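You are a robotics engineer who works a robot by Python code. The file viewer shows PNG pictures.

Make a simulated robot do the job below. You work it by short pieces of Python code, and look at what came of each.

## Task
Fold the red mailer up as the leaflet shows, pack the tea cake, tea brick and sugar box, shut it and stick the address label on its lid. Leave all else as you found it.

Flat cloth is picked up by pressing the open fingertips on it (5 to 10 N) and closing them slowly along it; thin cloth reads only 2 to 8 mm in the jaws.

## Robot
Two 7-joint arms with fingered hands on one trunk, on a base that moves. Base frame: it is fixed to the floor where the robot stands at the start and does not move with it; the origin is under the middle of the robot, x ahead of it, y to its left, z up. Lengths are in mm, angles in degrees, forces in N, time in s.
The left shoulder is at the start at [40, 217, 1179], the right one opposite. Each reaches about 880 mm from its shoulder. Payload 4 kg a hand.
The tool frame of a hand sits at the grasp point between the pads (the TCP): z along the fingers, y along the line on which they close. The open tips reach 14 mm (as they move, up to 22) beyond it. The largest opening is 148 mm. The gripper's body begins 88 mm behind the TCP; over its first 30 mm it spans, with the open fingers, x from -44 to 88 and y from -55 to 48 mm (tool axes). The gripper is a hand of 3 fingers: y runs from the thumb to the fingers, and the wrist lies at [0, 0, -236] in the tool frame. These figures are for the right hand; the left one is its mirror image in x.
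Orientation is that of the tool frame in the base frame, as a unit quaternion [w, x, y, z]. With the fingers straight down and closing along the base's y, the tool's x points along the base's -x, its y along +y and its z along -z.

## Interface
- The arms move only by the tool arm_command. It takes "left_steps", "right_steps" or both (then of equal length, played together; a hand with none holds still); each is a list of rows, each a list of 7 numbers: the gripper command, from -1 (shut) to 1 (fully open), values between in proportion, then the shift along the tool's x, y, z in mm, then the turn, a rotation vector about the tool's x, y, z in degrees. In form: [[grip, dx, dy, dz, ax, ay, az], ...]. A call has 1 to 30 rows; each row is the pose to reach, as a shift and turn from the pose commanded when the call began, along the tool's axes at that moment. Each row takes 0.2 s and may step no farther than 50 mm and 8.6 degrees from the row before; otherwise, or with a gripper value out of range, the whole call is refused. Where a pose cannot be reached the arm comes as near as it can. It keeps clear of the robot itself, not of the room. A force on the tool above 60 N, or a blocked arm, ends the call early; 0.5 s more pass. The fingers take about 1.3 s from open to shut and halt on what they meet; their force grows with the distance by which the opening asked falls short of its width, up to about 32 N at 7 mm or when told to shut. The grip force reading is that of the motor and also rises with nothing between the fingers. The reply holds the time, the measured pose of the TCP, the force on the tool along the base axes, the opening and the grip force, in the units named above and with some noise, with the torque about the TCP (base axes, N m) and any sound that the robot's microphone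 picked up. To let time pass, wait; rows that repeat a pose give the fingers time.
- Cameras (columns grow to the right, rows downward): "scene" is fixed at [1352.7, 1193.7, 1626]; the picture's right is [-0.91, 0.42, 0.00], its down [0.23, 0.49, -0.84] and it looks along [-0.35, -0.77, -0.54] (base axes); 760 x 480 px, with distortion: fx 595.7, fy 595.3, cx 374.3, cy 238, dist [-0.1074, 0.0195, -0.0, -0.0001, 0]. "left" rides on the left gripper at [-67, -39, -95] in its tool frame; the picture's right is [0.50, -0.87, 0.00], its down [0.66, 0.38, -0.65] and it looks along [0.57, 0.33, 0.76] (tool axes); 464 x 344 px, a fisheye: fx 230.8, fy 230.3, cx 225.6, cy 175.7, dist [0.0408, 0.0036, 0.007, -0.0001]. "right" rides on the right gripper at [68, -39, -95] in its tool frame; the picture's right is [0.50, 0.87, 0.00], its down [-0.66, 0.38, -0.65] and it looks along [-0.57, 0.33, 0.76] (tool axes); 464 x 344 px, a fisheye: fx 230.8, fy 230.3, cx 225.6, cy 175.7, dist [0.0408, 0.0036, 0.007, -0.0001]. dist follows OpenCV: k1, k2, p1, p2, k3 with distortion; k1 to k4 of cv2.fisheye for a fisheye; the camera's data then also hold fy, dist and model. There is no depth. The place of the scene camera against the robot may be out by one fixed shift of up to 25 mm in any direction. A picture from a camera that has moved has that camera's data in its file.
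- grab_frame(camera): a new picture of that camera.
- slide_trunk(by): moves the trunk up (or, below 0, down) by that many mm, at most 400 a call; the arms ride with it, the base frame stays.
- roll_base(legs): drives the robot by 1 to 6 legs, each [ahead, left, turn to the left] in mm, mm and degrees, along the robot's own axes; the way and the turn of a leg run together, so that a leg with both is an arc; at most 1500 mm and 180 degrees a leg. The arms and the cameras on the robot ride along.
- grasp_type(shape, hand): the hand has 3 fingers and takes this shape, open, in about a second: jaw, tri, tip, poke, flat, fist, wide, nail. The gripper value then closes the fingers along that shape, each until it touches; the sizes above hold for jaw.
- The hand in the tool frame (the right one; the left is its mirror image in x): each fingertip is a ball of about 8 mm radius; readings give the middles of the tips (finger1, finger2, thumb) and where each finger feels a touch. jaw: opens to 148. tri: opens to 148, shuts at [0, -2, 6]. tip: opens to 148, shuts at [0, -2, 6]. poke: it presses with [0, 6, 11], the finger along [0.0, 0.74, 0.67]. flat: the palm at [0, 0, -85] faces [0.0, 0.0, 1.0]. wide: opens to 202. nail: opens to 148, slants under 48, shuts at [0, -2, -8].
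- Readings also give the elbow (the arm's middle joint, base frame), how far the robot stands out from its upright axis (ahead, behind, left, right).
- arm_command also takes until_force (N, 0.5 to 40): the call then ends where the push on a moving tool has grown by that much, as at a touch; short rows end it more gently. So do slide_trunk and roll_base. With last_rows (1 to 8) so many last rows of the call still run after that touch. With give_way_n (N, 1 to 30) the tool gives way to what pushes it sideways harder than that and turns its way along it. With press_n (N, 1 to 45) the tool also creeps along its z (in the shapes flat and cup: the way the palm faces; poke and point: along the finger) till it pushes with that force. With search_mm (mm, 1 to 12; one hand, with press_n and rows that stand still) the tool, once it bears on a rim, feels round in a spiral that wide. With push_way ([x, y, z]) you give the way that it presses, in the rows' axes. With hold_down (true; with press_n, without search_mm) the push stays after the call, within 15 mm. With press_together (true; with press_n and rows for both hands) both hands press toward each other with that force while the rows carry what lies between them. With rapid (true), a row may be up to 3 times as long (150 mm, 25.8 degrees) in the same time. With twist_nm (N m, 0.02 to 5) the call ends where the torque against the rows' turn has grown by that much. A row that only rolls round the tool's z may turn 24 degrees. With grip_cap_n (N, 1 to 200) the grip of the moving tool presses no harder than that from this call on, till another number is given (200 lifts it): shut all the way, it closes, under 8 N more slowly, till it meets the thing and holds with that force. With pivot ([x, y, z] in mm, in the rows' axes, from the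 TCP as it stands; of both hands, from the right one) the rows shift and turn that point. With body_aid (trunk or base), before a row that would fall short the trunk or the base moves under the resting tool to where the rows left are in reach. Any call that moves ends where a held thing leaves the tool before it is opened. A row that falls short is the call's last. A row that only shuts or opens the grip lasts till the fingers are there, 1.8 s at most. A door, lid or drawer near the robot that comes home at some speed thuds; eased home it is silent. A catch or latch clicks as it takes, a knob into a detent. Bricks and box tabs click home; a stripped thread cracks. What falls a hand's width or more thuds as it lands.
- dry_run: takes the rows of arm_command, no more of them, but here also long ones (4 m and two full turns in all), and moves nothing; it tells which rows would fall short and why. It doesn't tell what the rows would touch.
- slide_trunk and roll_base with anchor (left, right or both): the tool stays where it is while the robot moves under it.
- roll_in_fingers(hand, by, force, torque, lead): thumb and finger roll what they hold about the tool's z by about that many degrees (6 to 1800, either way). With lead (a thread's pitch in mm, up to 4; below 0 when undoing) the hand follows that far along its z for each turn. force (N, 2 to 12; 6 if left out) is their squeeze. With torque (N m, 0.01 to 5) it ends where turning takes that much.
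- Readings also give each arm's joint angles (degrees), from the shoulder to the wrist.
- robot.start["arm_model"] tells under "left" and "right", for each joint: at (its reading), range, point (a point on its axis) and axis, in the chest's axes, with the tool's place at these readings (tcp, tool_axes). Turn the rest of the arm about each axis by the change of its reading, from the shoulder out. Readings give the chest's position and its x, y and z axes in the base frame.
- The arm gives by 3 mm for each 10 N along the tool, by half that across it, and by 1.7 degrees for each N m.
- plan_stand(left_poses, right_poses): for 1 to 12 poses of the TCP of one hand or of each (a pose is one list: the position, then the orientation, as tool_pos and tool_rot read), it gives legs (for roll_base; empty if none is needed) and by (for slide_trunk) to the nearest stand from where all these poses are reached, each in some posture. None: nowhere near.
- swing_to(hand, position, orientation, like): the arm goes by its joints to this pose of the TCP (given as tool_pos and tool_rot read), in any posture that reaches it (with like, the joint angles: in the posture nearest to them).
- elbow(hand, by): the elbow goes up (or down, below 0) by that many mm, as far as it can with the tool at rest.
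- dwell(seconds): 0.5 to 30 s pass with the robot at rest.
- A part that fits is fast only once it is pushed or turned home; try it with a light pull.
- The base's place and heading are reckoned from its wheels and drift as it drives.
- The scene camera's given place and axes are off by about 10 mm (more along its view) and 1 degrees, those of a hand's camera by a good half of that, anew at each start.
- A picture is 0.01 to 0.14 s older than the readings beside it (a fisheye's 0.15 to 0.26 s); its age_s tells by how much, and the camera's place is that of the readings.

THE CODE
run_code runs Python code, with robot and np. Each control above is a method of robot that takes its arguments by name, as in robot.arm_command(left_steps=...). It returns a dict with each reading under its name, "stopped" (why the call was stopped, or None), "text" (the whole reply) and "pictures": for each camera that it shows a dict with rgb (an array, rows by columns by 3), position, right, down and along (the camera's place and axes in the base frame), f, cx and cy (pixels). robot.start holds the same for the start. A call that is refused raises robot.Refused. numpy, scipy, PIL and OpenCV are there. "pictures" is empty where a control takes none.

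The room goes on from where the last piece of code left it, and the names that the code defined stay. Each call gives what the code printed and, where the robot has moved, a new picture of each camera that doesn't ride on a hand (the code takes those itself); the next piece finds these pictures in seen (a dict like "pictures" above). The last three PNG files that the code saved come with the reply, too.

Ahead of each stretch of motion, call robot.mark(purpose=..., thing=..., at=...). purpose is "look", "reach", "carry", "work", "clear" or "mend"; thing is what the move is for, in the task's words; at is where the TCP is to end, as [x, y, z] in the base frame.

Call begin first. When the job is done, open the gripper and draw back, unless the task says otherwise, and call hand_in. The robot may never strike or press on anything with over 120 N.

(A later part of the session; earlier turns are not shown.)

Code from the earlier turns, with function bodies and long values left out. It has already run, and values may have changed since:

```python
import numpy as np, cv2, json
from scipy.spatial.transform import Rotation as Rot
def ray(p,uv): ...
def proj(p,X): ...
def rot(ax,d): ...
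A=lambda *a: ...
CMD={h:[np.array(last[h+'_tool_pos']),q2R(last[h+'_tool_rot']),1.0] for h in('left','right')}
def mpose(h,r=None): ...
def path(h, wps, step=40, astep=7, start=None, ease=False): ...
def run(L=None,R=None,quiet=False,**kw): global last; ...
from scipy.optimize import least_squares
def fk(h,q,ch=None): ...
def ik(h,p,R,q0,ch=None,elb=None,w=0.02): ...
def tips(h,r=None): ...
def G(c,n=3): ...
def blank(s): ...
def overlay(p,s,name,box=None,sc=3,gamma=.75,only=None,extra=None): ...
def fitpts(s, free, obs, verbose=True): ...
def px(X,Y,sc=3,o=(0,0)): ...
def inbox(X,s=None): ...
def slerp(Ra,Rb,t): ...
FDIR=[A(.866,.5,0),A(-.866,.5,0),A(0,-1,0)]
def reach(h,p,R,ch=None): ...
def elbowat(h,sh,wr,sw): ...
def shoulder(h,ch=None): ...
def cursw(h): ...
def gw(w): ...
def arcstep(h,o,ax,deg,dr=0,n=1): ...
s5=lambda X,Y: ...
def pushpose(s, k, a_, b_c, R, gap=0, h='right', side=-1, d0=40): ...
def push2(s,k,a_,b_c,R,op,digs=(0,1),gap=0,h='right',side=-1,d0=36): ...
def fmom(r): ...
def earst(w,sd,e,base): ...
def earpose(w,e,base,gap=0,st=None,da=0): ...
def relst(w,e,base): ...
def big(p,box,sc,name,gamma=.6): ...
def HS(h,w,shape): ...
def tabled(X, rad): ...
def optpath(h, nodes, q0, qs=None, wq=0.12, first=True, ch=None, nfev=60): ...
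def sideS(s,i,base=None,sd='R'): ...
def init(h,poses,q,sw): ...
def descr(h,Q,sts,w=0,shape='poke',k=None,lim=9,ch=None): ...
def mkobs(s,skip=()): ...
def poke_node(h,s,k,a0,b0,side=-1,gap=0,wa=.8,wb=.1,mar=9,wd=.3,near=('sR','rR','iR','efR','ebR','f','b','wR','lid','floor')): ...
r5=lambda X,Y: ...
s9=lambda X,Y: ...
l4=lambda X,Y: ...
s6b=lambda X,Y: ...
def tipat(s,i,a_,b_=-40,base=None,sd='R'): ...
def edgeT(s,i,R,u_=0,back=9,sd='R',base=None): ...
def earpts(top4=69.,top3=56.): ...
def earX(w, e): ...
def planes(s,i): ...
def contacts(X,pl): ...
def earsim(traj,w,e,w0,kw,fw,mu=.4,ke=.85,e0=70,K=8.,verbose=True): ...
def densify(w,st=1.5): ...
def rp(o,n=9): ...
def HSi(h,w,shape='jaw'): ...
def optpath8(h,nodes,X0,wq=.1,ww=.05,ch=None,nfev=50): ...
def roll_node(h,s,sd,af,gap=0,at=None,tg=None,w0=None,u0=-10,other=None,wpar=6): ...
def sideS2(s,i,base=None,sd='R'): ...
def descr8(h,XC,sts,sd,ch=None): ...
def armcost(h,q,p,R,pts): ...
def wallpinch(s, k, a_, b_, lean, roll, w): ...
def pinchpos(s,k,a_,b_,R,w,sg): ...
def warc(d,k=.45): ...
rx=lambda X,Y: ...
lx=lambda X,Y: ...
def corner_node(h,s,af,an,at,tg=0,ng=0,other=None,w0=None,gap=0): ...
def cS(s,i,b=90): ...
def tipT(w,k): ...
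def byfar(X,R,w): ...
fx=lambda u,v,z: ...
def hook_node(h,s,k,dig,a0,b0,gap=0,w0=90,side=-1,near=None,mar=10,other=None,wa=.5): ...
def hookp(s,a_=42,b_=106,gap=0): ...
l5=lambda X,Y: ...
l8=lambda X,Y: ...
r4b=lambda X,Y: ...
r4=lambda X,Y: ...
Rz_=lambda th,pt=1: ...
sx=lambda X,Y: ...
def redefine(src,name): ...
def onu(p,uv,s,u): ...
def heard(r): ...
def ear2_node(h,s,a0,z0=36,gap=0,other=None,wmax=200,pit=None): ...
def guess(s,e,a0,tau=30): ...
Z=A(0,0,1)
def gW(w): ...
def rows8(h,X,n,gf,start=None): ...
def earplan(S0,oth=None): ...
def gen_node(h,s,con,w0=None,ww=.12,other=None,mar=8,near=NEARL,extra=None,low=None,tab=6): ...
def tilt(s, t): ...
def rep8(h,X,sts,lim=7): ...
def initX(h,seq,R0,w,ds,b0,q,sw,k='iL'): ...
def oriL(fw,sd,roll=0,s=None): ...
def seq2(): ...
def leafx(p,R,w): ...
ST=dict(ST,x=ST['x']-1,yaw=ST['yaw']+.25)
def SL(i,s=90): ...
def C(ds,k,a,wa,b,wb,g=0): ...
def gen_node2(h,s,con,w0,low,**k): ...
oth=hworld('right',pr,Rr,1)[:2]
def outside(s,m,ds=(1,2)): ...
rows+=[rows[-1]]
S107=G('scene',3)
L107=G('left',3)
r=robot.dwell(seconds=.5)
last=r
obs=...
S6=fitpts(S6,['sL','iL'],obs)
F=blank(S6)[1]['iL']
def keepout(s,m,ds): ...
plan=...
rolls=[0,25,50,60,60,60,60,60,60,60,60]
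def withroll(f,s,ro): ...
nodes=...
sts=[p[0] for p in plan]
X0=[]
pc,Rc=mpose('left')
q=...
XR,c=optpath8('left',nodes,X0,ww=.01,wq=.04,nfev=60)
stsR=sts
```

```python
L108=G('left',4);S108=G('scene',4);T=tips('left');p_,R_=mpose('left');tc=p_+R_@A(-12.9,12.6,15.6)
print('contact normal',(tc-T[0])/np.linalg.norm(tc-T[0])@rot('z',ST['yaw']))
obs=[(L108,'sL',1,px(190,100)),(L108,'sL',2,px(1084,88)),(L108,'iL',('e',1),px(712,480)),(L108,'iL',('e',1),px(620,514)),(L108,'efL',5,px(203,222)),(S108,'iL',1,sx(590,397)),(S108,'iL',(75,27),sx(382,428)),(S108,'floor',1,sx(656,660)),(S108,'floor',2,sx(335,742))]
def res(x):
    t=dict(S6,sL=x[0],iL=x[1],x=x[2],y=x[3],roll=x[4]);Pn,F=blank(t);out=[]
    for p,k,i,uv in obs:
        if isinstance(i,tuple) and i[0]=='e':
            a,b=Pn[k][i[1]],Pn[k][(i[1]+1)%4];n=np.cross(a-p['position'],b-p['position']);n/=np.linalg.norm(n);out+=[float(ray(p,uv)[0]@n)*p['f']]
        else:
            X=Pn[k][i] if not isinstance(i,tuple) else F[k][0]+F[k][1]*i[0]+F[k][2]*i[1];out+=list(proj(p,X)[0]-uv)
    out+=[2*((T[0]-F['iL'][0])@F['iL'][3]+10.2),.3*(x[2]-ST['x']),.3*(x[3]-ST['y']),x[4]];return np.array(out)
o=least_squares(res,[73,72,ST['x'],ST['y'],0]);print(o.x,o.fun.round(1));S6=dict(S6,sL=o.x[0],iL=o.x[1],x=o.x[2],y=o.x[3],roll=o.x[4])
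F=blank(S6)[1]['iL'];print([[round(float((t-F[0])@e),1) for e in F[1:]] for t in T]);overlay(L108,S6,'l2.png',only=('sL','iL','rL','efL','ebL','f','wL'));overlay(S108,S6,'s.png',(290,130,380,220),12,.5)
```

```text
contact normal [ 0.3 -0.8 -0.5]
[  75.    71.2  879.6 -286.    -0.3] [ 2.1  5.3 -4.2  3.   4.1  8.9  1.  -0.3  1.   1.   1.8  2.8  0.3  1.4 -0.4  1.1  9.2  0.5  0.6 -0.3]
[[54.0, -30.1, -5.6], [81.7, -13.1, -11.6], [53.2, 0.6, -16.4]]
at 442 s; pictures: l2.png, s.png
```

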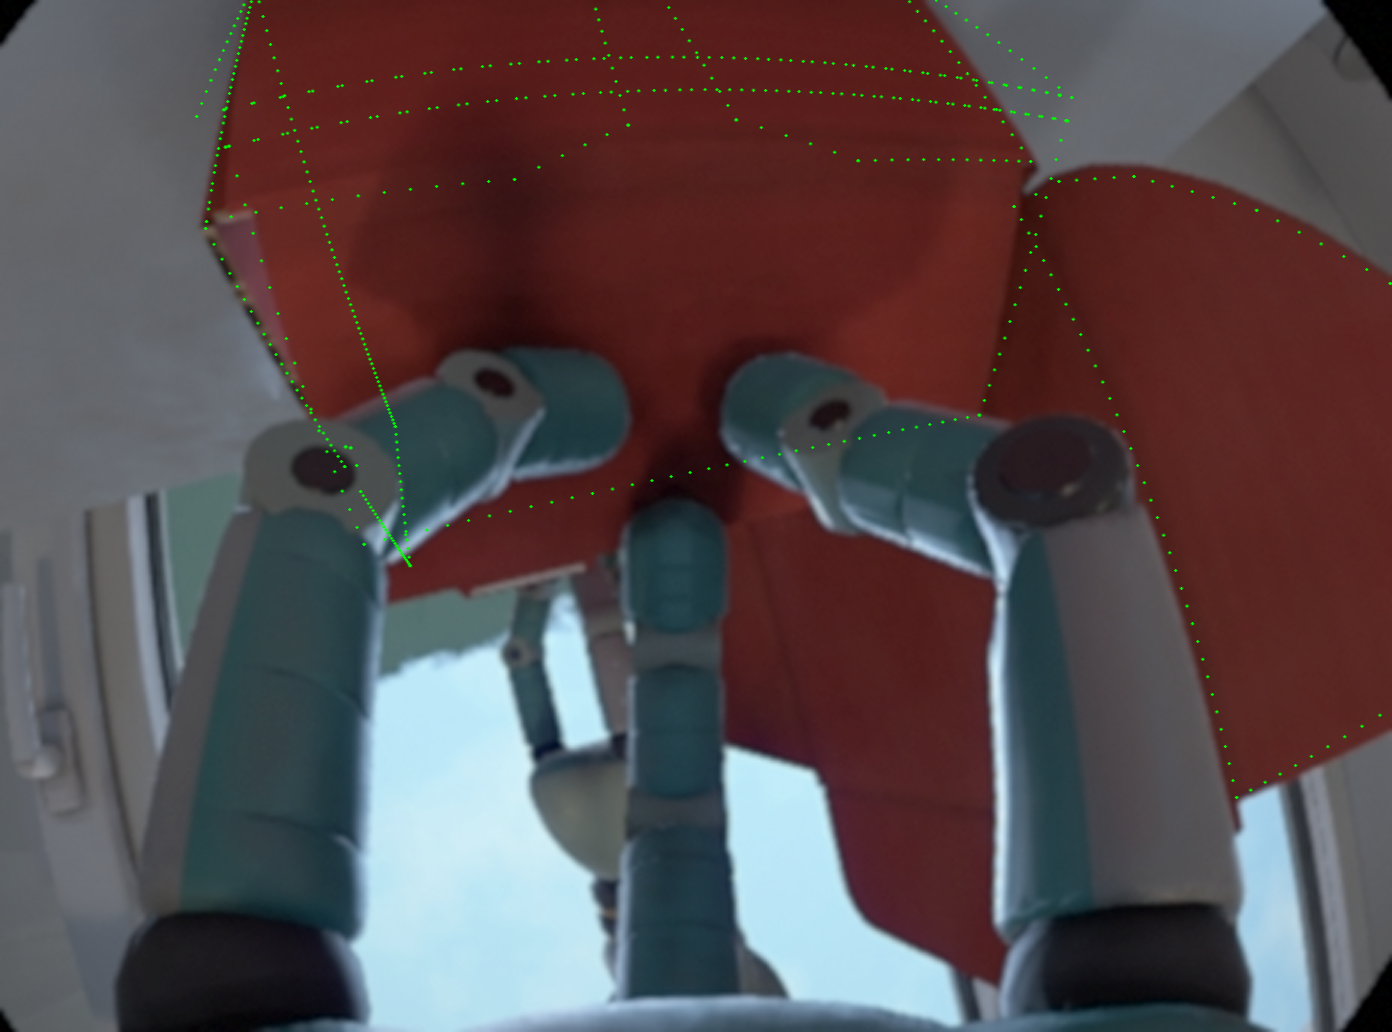

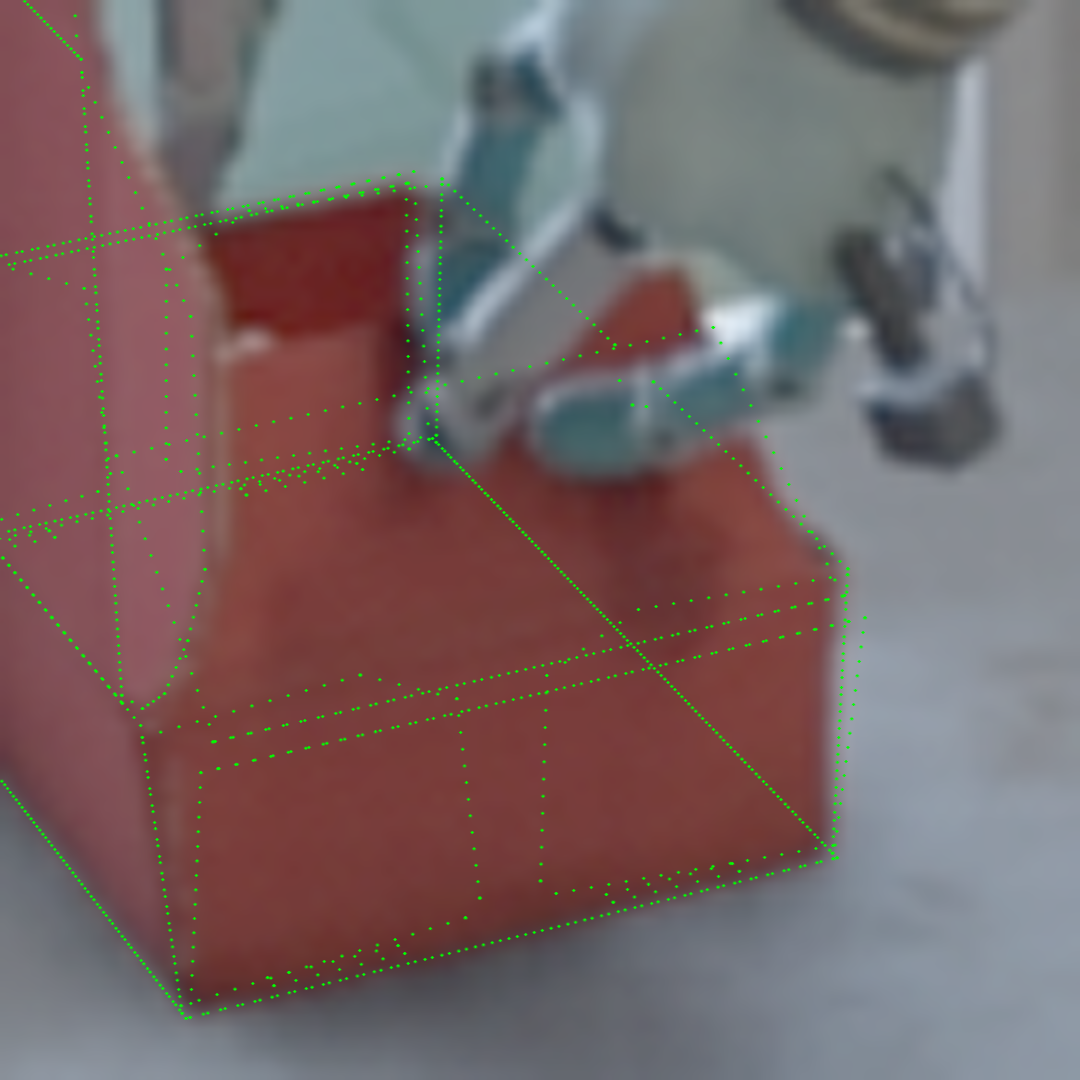

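```python
obs=[(L108,'sL',2,px(1037,168)),(L108,'iL',('e',1),px(770,514)),(L108,'iL',('e',1),px(420,597)),(L108,'iL',(74,-55),px(472,594)),(L108,'iL',(74,-29),px(584,568)),(L108,'efL',5,px(203,226)),(S108,'iL',1,px(683,268,12,(290,130))),(S108,'floor',1,sx(656,660)),(S108,'floor',2,sx(335,742))]
o=least_squares(res,[89,48,ST['x'],ST['y'],0]);print(o.x,o.fun.round(1));S6=dict(S6,sL=o.x[0],iL=o.x[1],x=o.x[2],y=o.x[3],roll=o.x[4])
F=blank(S6)[1]['iL'];print([[round(float((t-F[0])@e),1) for e in F[1:]] for t in T])
ST=dict(ST,x=S6['x'],y=S6['y']);S0=dict(ST,efL=91,ebL=91,sL=0,iL=0)
plan=[(SL(50),[C((1,),'iL',38,.3,-24,.1)],18,[('iL',(2,),2)],(1,(2,))),
(SL(53),[C((0,),'iL',62,.8,-10,.1)],26,[('iL',(1,2),1)],(2,)),
(SL(53),[C((0,),'iL',61,.8,-8,.1)],60,[('iL',(1,2),3),('rL',(1,2),3),('sL',(1,2),3)],(4,)),
(SL(57),[C((0,),'iL',60,.8,-8,.1)],92,[('iL',(1,2),4),('rL',(1,2),4),('sL',(1,2),4)],(0,)),
(SL(72),[C((0,),'iL',60,.8,-8,.1),C((1,2),'sL',55,.02,-8,.05,3)],86,None,None),
(SL(90),[C((0,),'iL',60,.8,-8,.1),C((1,2),'sL',50,.02,-8,.05,0)],86,None,None),
(SL(110),[C((0,),'iL',60,.8,-8,.1),C((1,2),'sL',42,.02,-8,.05,0)],None,None,None),
(SL(130),[C((0,),'iL',60,.8,-8,.1),C((1,2),'sL',32,.05,-8,.05,0)],None,None,None),
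(SL(148),[C((0,),'iL',59,.8,-8,.1),C((1,2),'sL',26,.1,-8,.05,0)],None,None,None),
(SL(163),[C((0,),'iL',57,.8,-8,.1),C((1,2),'sL',23,.3,-8,.05,0)],None,None,None)]
nodes=[gen_node('left',s,con,w0=w0,ww=.25,low=low,other=oth,mar=7,extra=outside(s,*ex) if ex else None,tab=8) for s,con,w0,low,ex in plan];sts=[p[0] for p in plan]
q=np.array(last['left_joint angles']);X0=[];pc,Rc=mpose('left');nodes[0]=lambda p,R,w:np.r_[p-pc,60*Rot.from_matrix(Rc.T@R).as_rotvec(),w-19]
for j,((s,con,w0,low,ex),fw,sd,w) in enumerate(zip(plan,(18,13,11,11,13,15,17,18,18,18),(35,28,26,26,22,18,15,13,12,12),(18,26,60,92,92,88,84,72,56,38))):
    R0=oriL(fw,sd);d,k,_,a,_,b_,_,g=con[0];o,aa,b,n=blank(s)[1][k];p=o+aa*a+b*b_-n*10.2-R0@tipT(w,d[0])
    q,err,pts=ik('left',p,R0,q,elb=elbowat('left',shoulder('left'),p-236*R0[:,2],cursw('left')));X0.append(np.r_[q,w])
XR,c=optpath8('left',nodes,X0,ww=.01,wq=.08,nfev=60);print(c);rep8('left',XR,sts);stsR=sts
for x in XR:
    p,R,_=fk('left',x[:7]);print([inbox(p+R@tipT(x[7],k)).round().tolist() for k in range(3)],reach('left',p,R))
```

```text
[  90.7   49.2  879.5 -283.7    0.7] [-1.8  0.6 -1.2 -1.2 -1.  -1.6  1.1 -2.2  0.2  0.5  0.  -0.6  0.7  1.1 -0.2  0.8  1.   0.5  1.3  0.7]
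[[35.9, -30.1, -9.7], [64.0, -13.1, -13.2], [36.1, 0.6, -20.5]]
14.614159967154958
0 (90, 50) [ 860. -189.  929.] fw 19 sd 34 w 18 [91, 1, -111, 66, -100, 38, 100] lead [66, -13, -12] pair [39, -28, -9] [40, 1, -19] tab 107 lf 100 sd 129 dp 124 {'iL': (-1, 'tip1')}
1 (90, 53) [ 862. -185.  925.] fw 19 sd 25 w 26 [93, -4, -113, 60, -98, 47, 88] lead [62, -13, -10] pair [28, -28, -12] [34, 7, -23] tab 100 lf 123 sd 142 dp 142 {'iL': (0, 'tip0')}
2 (90, 53) [ 868. -169.  920.] fw 17 sd 21 w 60 [93, -5, -113, 56, -96, 53, 79] lead [61, -9, -10] pair [1, -35, -18] [13, 28, -36] tab 90 lf 127 sd 142 dp 148 {'iL': (0, 'tip0')}
3 (90, 57) [ 871. -156.  913.] fw 16 sd 18 w 91 [92, -6, -113, 53, -96, 58, 76] lead [60, -5, -10] pair [-23, -44, -20] [-11, 44, -44] tab 78 lf 125 sd 137 dp 147 {'iL': (0, 'tip0')}
4 (90, 72) [ 867. -169.  902.] fw 16 sd 17 w 84 [90, -8, -112, 50, -99, 59, 76] lead [60, -9, -10] pair [-18, -46, 0] [-11, 37, -25] tab 69 lf 130 sd 129 dp 141 {'efL': (6, 'tip1'), 'sL': (3, 'tip1'), 'rL': (3, 'tip1'), 'iL': (0, 'tip0')}
5 (90, 90) [ 867. -174.  886.] fw 19 sd 14 w 86 [88, -11, -112, 48, -105, 60, 78] lead [60, -10, -10] pair [-14, -46, 22] [-15, 38, -8] tab 51 lf 135 sd 123 dp 135 {'efL': (3, 'tip1'), 'sL': (0, 'tip1'), 'rL': (6, 'tip2'), 'iL': (0, 'tip0')}
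6 (90, 110) [ 866. -175.  865.] fw 21 sd 12 w 86 [85, -12, -113, 48, -110, 60, 81] lead [60, -11, -10] pair [0, -46, 45] [-11, 36, 14] tab 30 lf 134 sd 111 dp 123 {'efL': (3, 'tip1'), 'ebL': (3, 'tip2'), 'sL': (0, 'tip1'), 'rL': (3, 'f2.2'), 'iL': (0, 'tip0')}
7 (90, 130) [ 866. -173.  847.] fw 22 sd 11 w 76 [83, -12, -113, 47, -114, 59, 84] lead [60, -10, -10] pair [26, -42, 55] [6, 31, 31] tab 13 lf 133 sd 101 dp 114 {'efL': (3, 'tip1'), 'ebL': (3, 'tip2'), 'sL': (0, 'tip2'), 'iL': (0, 'tip0')}
8 (90, 148) [ 865. -168.  835.] fw 23 sd 9 w 59 [83, -13, -115, 46, -115, 59, 84] lead [58, -10, -10] pair [46, -36, 48] [24, 23, 34] tab 6 lf 136 sd 98 dp 109 {'efL': (3, 'tip1'), 'ebL': (3, 'tip2'), 'sL': (0, 'tip2'), 'iL': (0, 'tip0')}
9 (90, 163) [ 858. -165.  830.] fw 21 sd 8 w 40 [82, -13, -114, 46, -116, 62, 84] lead [55, -16, -10] pair [57, -37, 34] [39, 9, 29] tab 5 lf 136 sd 96 dp 102 {'efL': (3, 'tip1'), 'ebL': (3, 'tip2'), 'sL': (0, 'tip2'), 'iL': (0, 'tip0')}
[[-13.0, 78.0, 934.0], [-28.0, 96.0, 915.0], [1.0, 103.0, 923.0]] 573
[[-13.0, 77.0, 928.0], [-28.0, 105.0, 909.0], [7.0, 107.0, 921.0]] 587
[[-9.0, 78.0, 927.0], [-35.0, 131.0, 898.0], [28.0, 132.0, 919.0]] 597
[[-5.0, 75.0, 924.0], [-44.0, 151.0, 886.0], [44.0, 153.0, 913.0]] 603
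[[-9.0, 65.0, 910.0], [-46.0, 136.0, 877.0], [37.0, 138.0, 902.0]] 609
[[-10.0, 59.0, 891.0], [-46.0, 133.0, 860.0], [38.0, 133.0, 889.0]] 612
[[-11.0, 58.0, 870.0], [-46.0, 133.0, 838.0], [36.0, 133.0, 871.0]] 613
[[-10.0, 65.0, 849.0], [-42.0, 133.0, 821.0], [31.0, 133.0, 853.0]] 614
[[-10.0, 78.0, 835.0], [-36.0, 134.0, 814.0], [23.0, 133.0, 840.0]] 616
[[-16.0, 91.0, 828.0], [-37.0, 133.0, 814.0], [9.0, 133.0, 832.0]] 616
at 442 s; pictures: none, as the robot has not moved
```

```python
p1,R1,_=fk('left',XR[1,:7]);p2,R2,_=fk('left',XR[2,:7]);t0=p1+R1@tipT(XR[1,7],0)
Rm=slerp(R1,R2,.7);rows=path('left',[(t0-Rm@tipT(20,0),Rm,gw(19),3)])
rows+=rows8('left',XR[2:5],[5,4,3],gw,start=rows[-1]);rows+=[rows[-1]]
robot.mark(purpose='work',thing='left inner panel of the mailer',at=rows[-1][0].tolist())
r=run(L=rows);print(r['left_fingertips'],inbox(tips('left')),r['right_wrist_force'])
L109=G('left',2);S109=G('scene',3);overlay(L109,stsR[4],'l.png');overlay(S109,stsR[4],'s.png',(290,130,380,220),12,.5)
```

```text
!! {'right_still pressing with': 26} 
t 446.0 stopped: None
  left [ 863.5 -168.2  900.8] err [-3.7  1.  -1.3] aerr 0.3 F [0.7, 1.0, 2.0] w 81.0 gf 0.1 elb [632.0, 108.5, 1204.7] q [92, -8, -115, 54, -97, 56, 80]
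  extra {'left_touch': [None, [40.5, 26.7, 15.9], None], 'right_still pressing with': 26, "left joints allow a turn about the tool's z of": [250.0, -90.0], 'stops so far': 2}
[[-41.8, 23.9, 5.8], [40.4, 23.7, 5.5], [-0.2, -48.9, 5.8]] [[-48.  136.9 876.5]
 [-13.5  69.6 908.7]
 [ 32.1 138.7 901.2]] [-2.0, 0.2, 27.0]
at 446 s; pictures: scene, l.png, s.png
```

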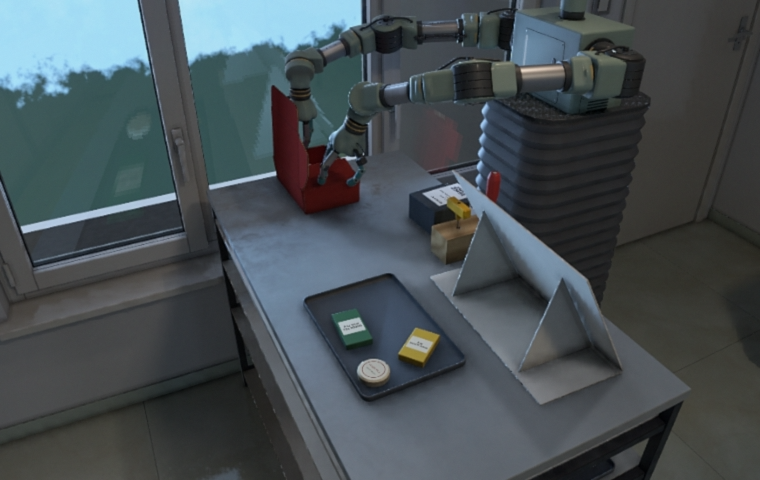

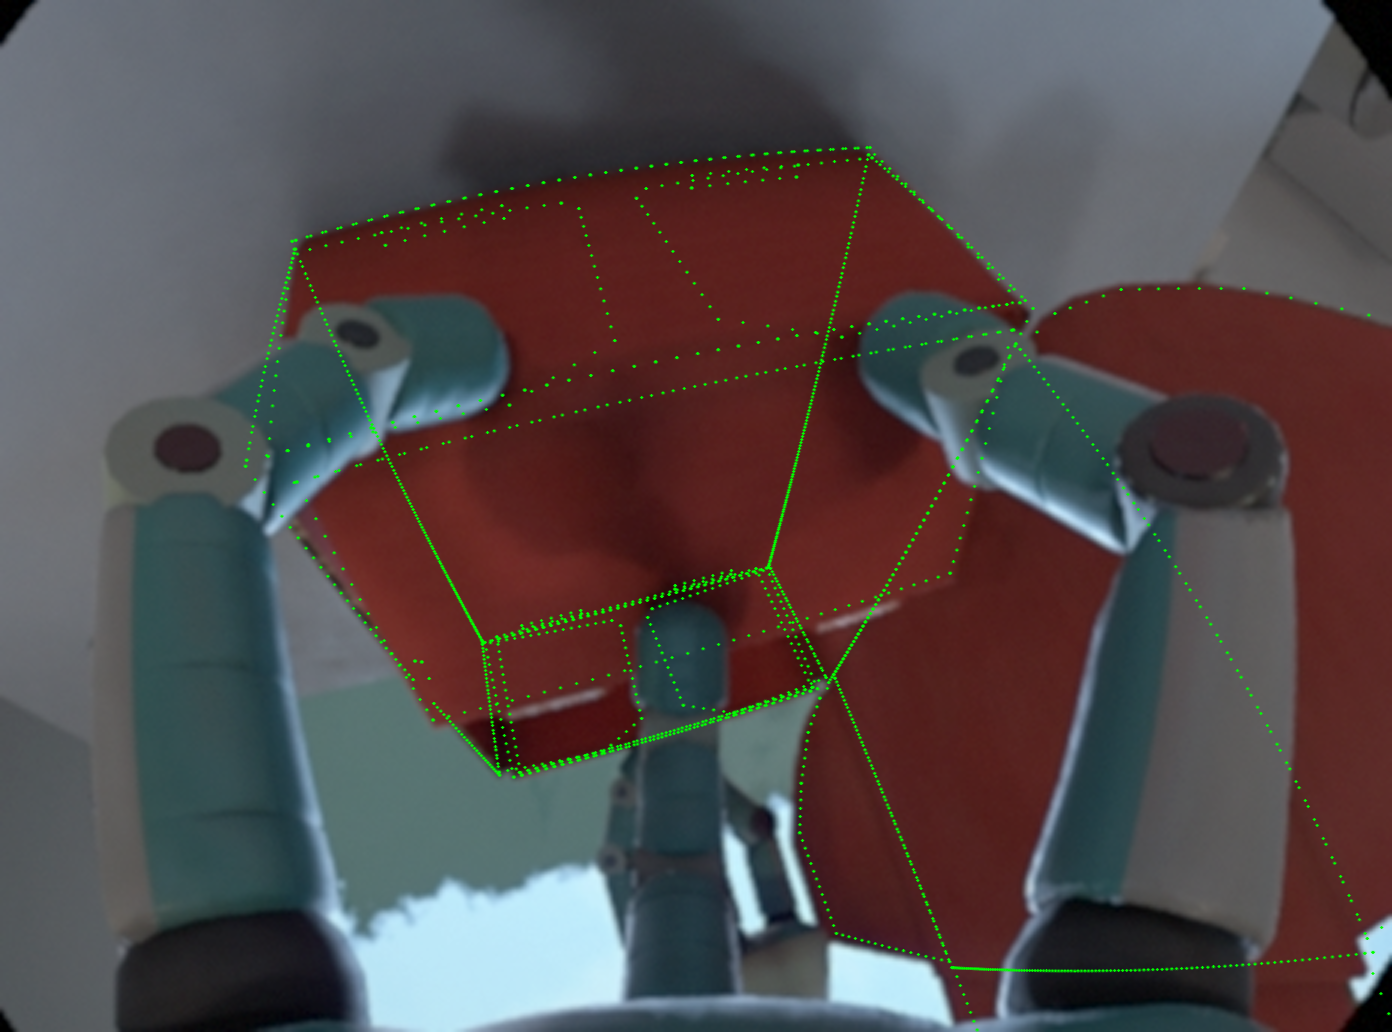

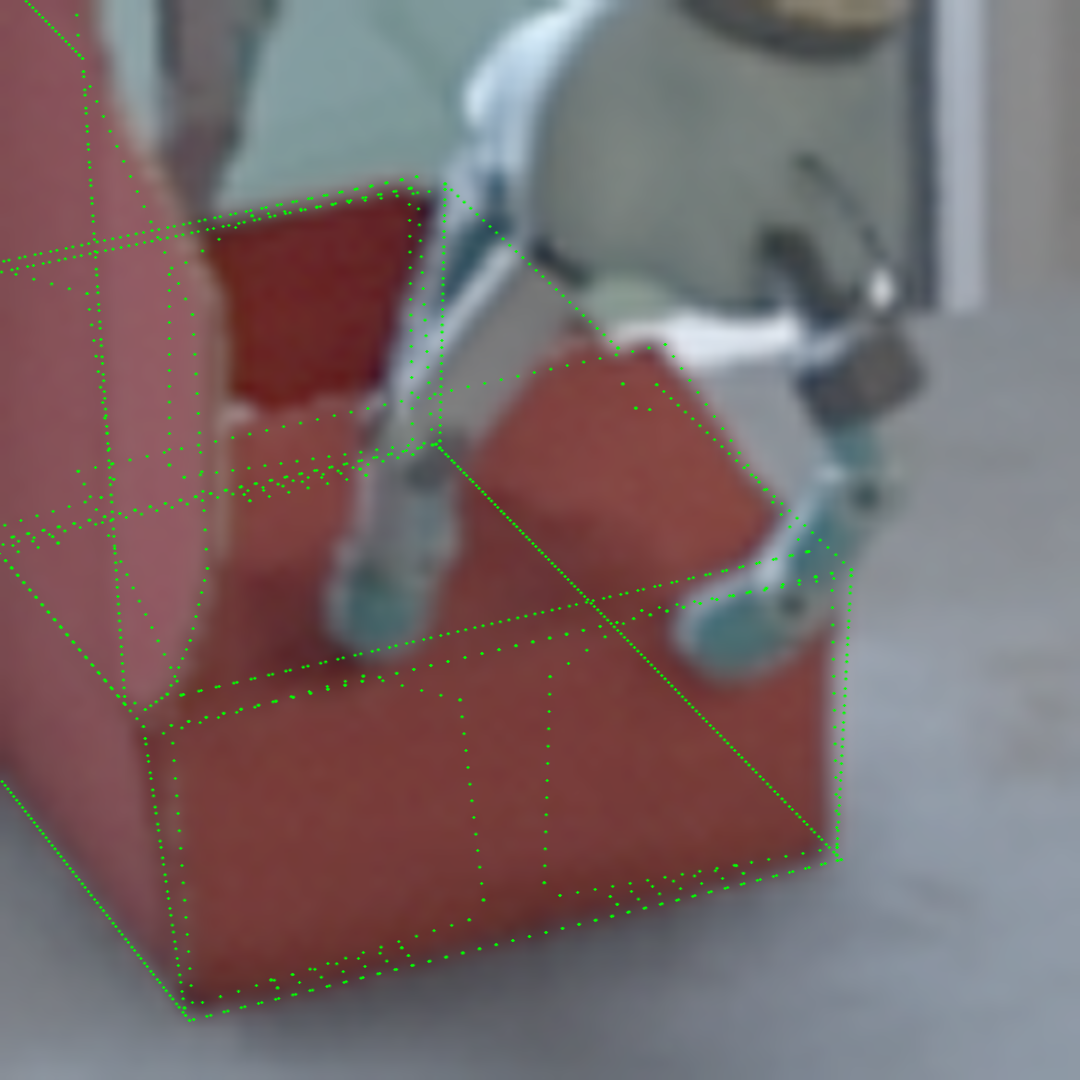

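```python
U,V=rot('z',ST['yaw'])[:,0],rot('z',ST['yaw'])[:,1]
def rows8s(h,X,n,sh,ws=None):
    wps=[]
    for j,(x,k) in enumerate(zip(X,n)):
        p,R,_=fk(h,x[:7]);wps.append((p+sh,R,gw(x[7] if ws is None else ws[j]),k))
    return path(h,wps,step=30,astep=6)
rows=rows8s('left',XR[5:8],[3,3,4],-V*2.5+U*1.5,[83,83,75]);rows+=[rows[-1]]*2
robot.mark(purpose='work',thing='left inner panel of the mailer',at=rows[-1][0].tolist())
r=run(L=rows);print(r['left_fingertips'],inbox(tips('left')),r['right_wrist_force'])
L110=G('left',2);S110=G('scene',3);R110=G('right',3);overlay(L110,stsR[7],'l.png');overlay(S110,stsR[7],'s.png',(290,130,380,220),12,.5);big(R110,(120,170,350,344),6,'r.png',.5)
```

```text
!! {'right_still pressing with': 26} 
t 449.0 stopped: None
  left [ 864.7 -173.7  846.5] err [-2.7  1.4 -0.1] aerr 0.4 F [1.5, -0.9, 0.9] w 76.8 gf 0.0 elb [621.4, 75.6, 1171.2] q [88, -13, -122, 50, -105, 53, 88]
  extra {'left_mean force': [0.26, -1.12, 2.09], 'left_touch': [None, [40.3, 27.7, 15.6], None], 'right_mean force': [-1.2, 0.54, 26.62], 'right_still pressing with': 26, "left joints allow a turn about the tool's z of": [260.0, -90.0], 'stops so far': 2}
[[-40.7, 23.6, 6.2], [42.2, 24.2, 6.4], [-0.2, -46.1, 5.2]] [[-43.9 132.6 821. ]
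 [-11.9  61.5 849.2]
 [ 29.9 132.  853.3]] [-0.3, 1.6, 26.6]
at 449 s; pictures: scene, l.png, s.png, r.png
```

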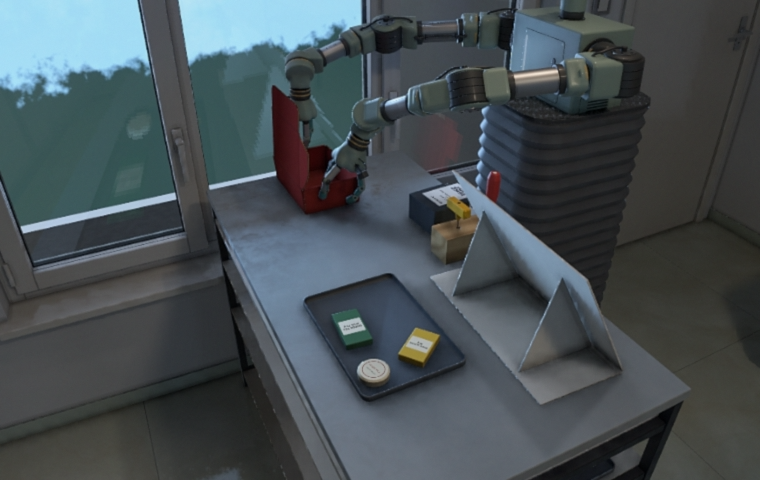

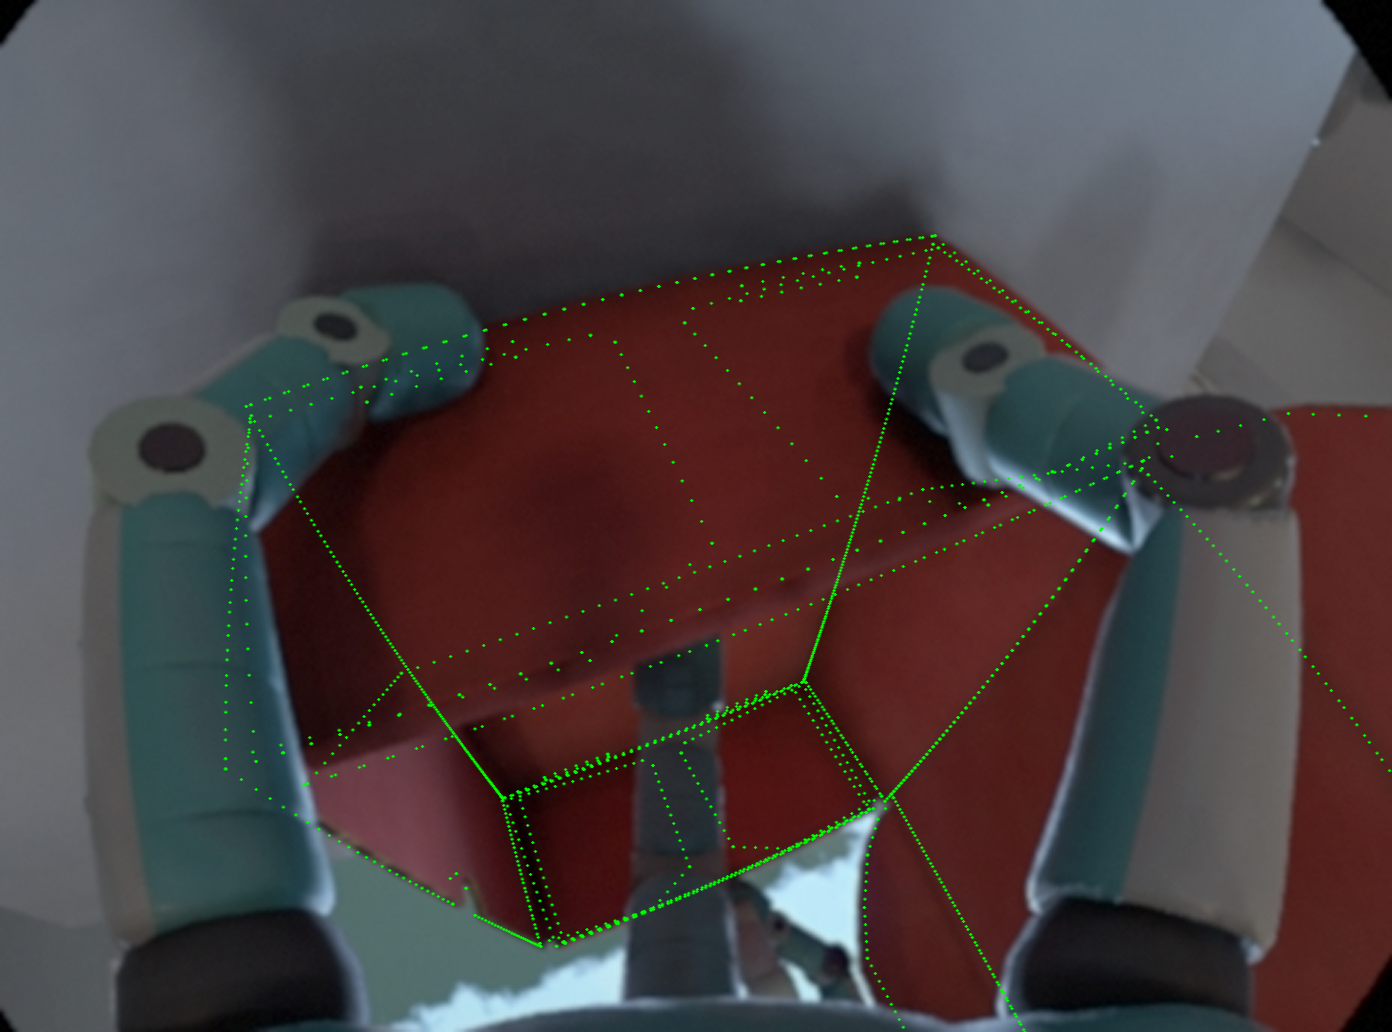

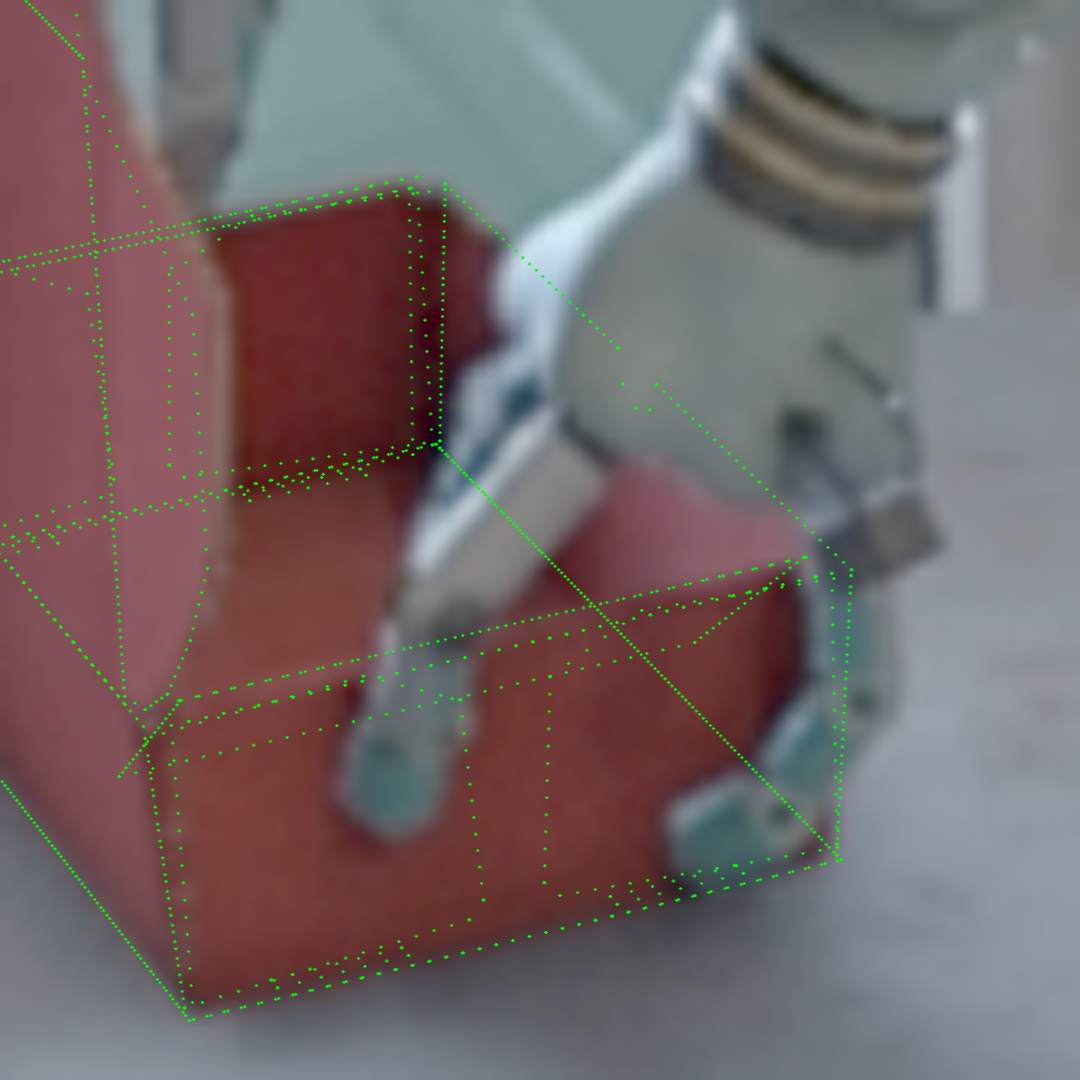

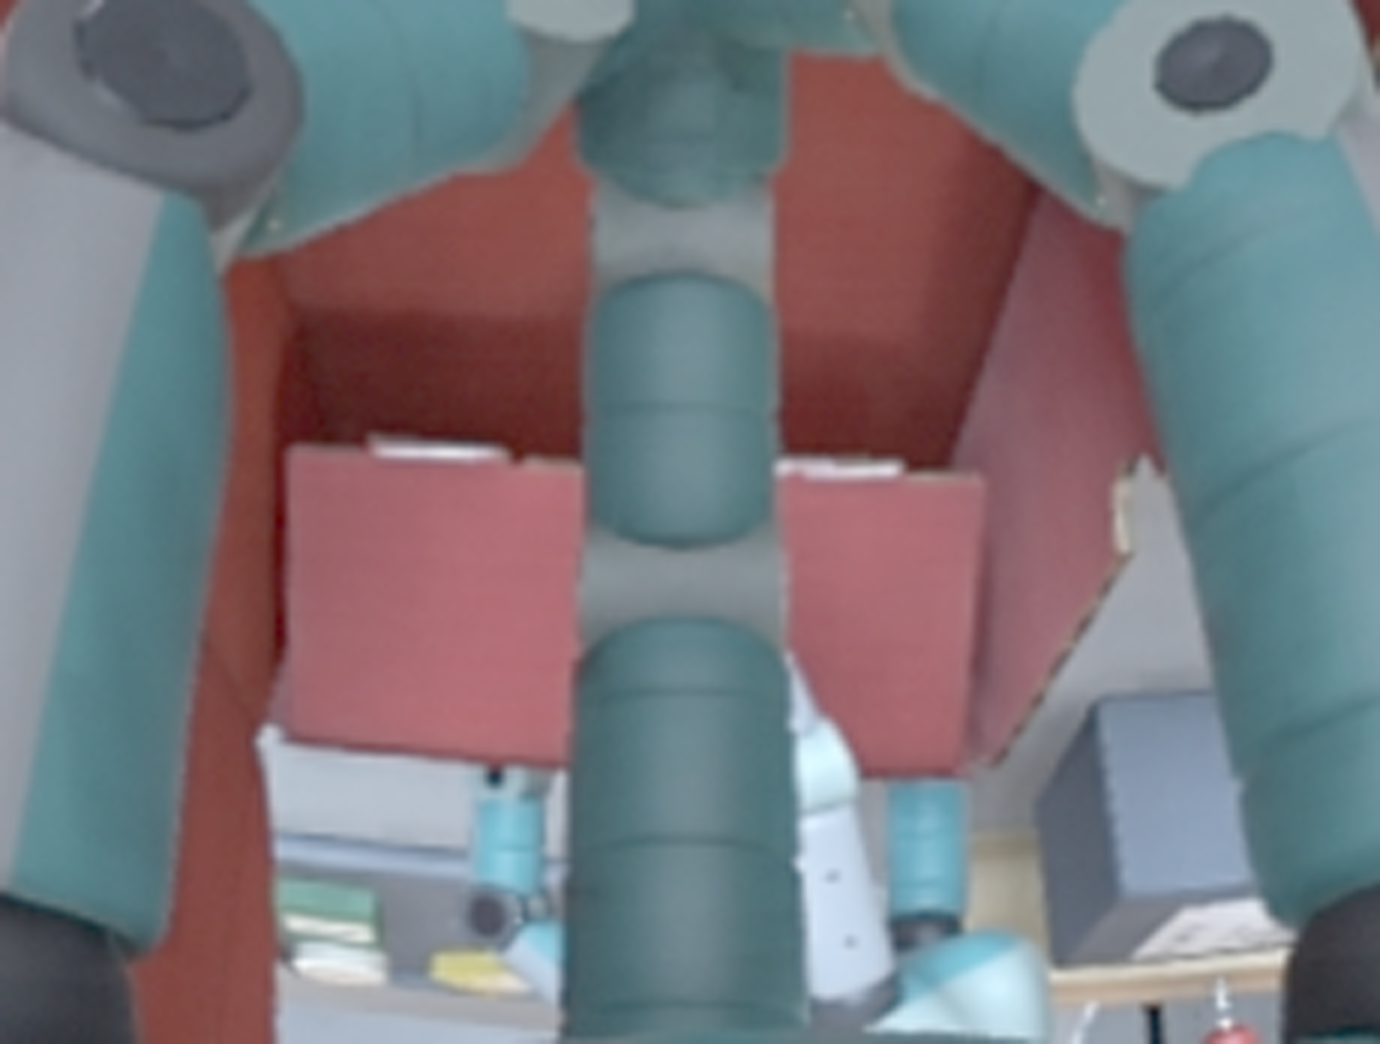

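```python
rows=rows8s('left',XR[8:10],[4,4],-V*2+U*3+Z*1.5,[59,42]);rows+=[rows[-1]]*2
robot.mark(purpose='work',thing='left inner panel of the mailer',at=rows[-1][0].tolist())
r=run(L=rows);print(r['left_fingertips'],inbox(tips('left')),r['right_wrist_force'])
L111=G('left',2);R111=G('right',3);overlay(L111,stsR[9],'l.png');big(R111,(120,170,350,344),6,'r.png',.5)
```

```text
!! {'right_still pressing with': 26} 
t 452.0 stopped: None
  left [ 858.4 -165.2  832.1] err [-2.4  1.8  0.4] aerr 0.4 F [0.0, -0.5, 1.4] w 36.3 gf 1.3 elb [617.9, 67.3, 1163.1] q [86, -15, -124, 48, -105, 57, 87]
  extra {'left_mean force': [0.79, -1.65, 0.2], 'left_touch': [None, [18.0, 10.0, 7.1], [5.8, -19.7, 5.4]], 'right_mean force': [-1.29, 0.43, 26.62], 'right_still pressing with': 26, "left joints allow a turn about the tool's z of": [260.0, -90.0], 'stops so far': 2}
[[-19.1, 9.9, 4.8], [23.7, 13.3, 6.5], [0.5, -23.4, 4.8]] [[-31.  130.2 819.6]
 [-15.2  91.5 829.3]
 [  4.8 129.7 834. ]] [-1.0, 0.4, 26.3]
at 452 s; pictures: scene, l.png, r.png
```

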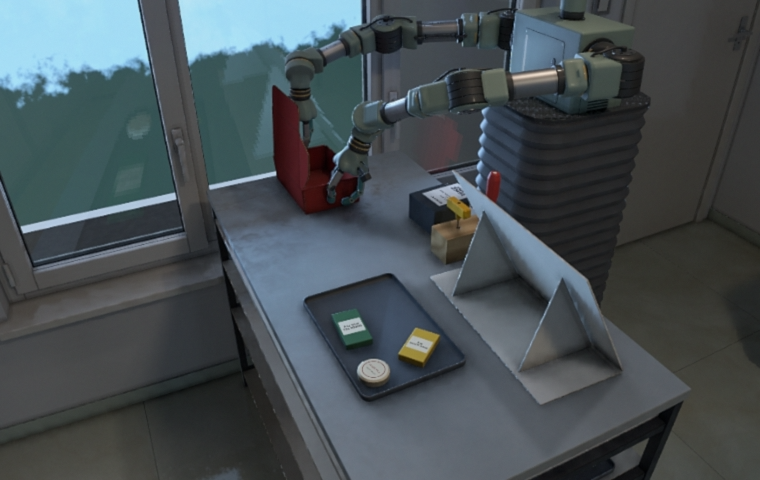

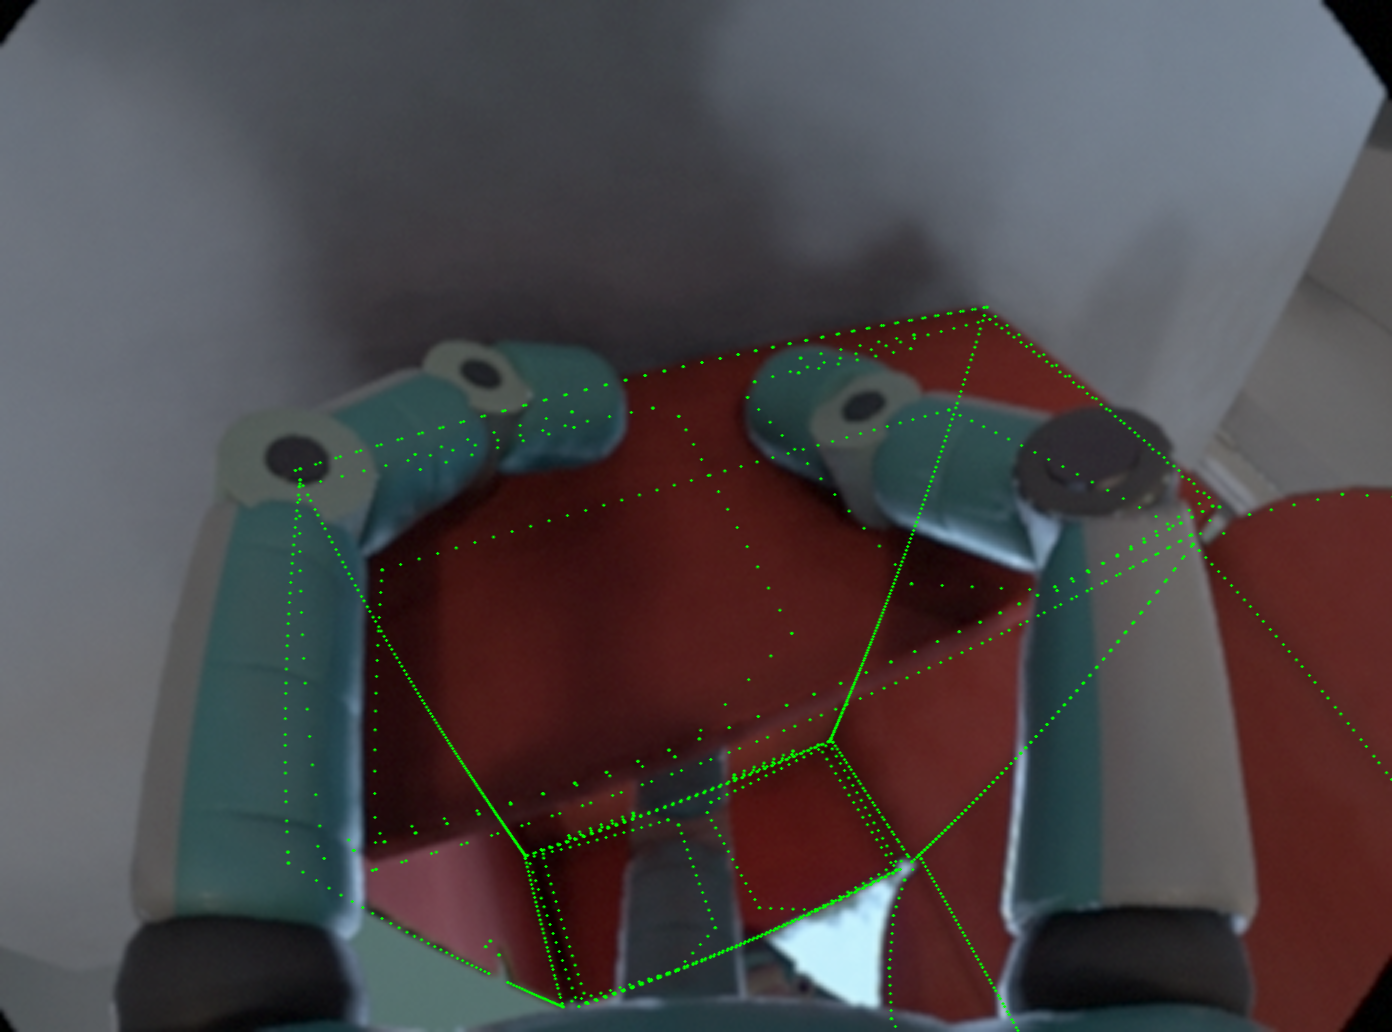

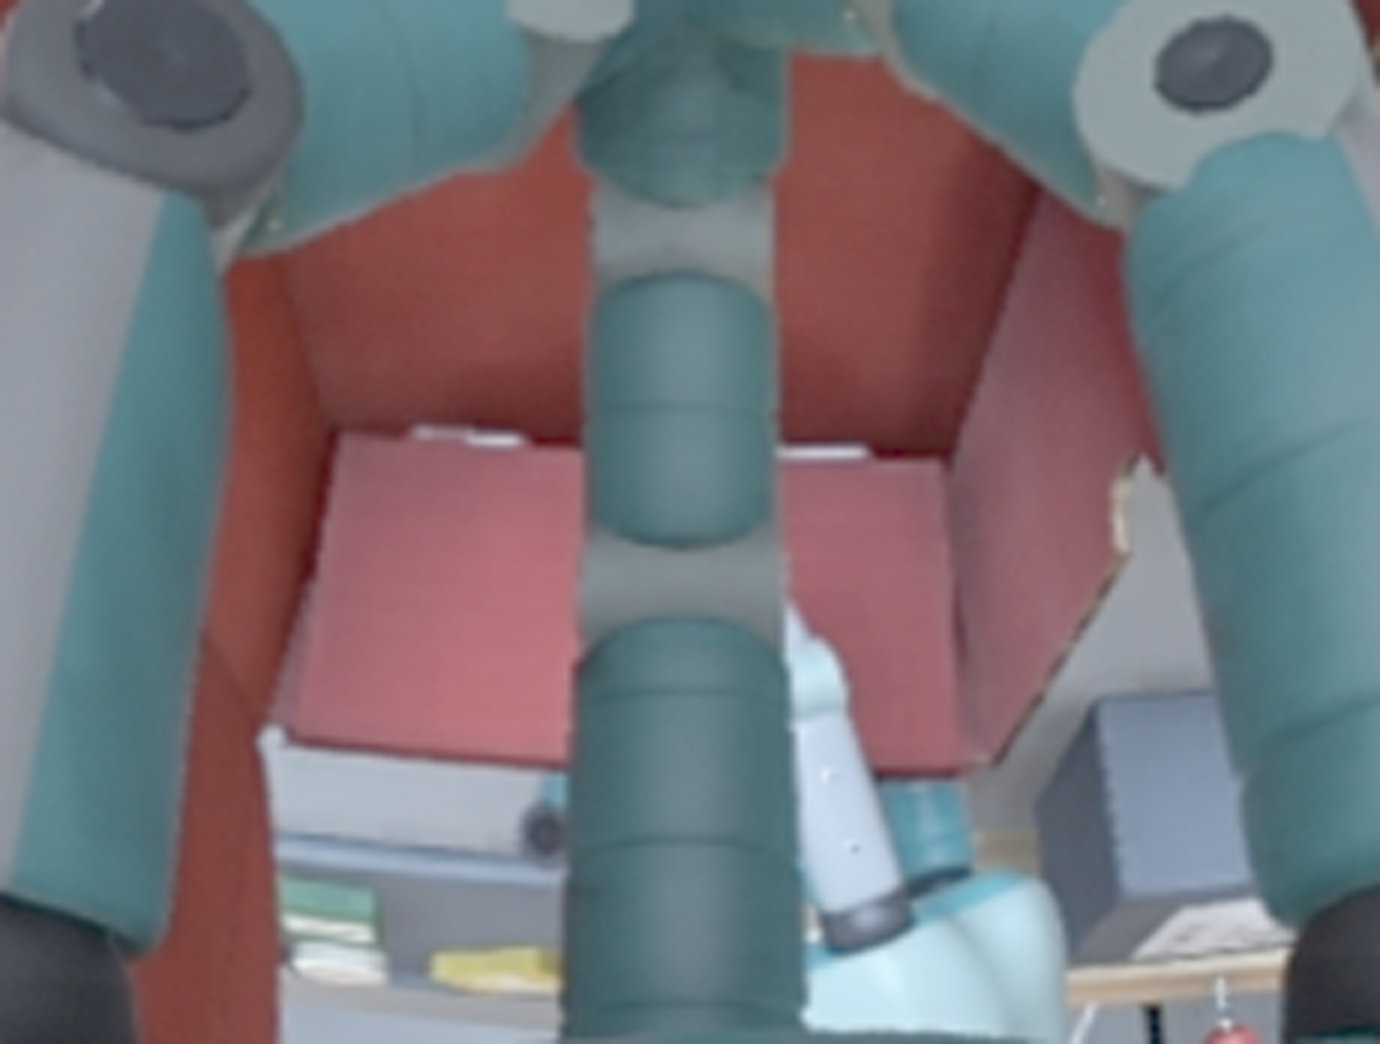

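```python
pl,Rl=mpose('left');print(inbox(pl));c=CMD['left']
rows=path('left',[(c[0]+V*2-Z*4,c[1],gw(18),3),(c[0]+V*3.5-Z*4.5,c[1],-1,3)]);rows+=[rows[-1]]*3
robot.mark(purpose='work',thing='left inner panel of the mailer',at=rows[-1][0].tolist())
r=run(L=rows,grip_cap_n=200);print(r['left_fingertips'],inbox(tips('left')),r['right_wrist_force'])
L112=G('left',2);R112=G('right',3);overlay(L112,SL(180),'l.png');big(R112,(120,170,350,344),6,'r.png',.5)
```

```text
[-16.6 119.2 832.1]
  !! {'right_still pressing with': 26} 
t 454.6 stopped: None
  left [ 858.7 -162.4  828.7] err [-1.9  1.1  1.5] aerr 0.5 F [1.8, -1.1, 7.3] w 20.0 gf 31.4 elb [619.0, 70.2, 1158.6] q [86, -14, -122, 49, -109, 58, 88]
  extra {'left_mean force': [1.65, -1.1, 5.98], 'left_touch': [None, [9.1, 3.5, 2.1], None], 'right_mean force': [-0.31, 0.56, 26.16], 'right_still pressing with': 26, "left joints allow a turn about the tool's z of": [260.0, -90.0], 'stops so far': 2}
[[-4.8, -2.5, -1.4], [12.8, 6.7, 3.3], [0.0, -9.8, 1.9]] [[-16.6 127.6 829.3]
 [-15.1 107.3 827.5]
 [ -7.3 126.6 829.6]] [0.2, 0.6, 26.8]
at 455 s; pictures: scene, l.png, r.png
```

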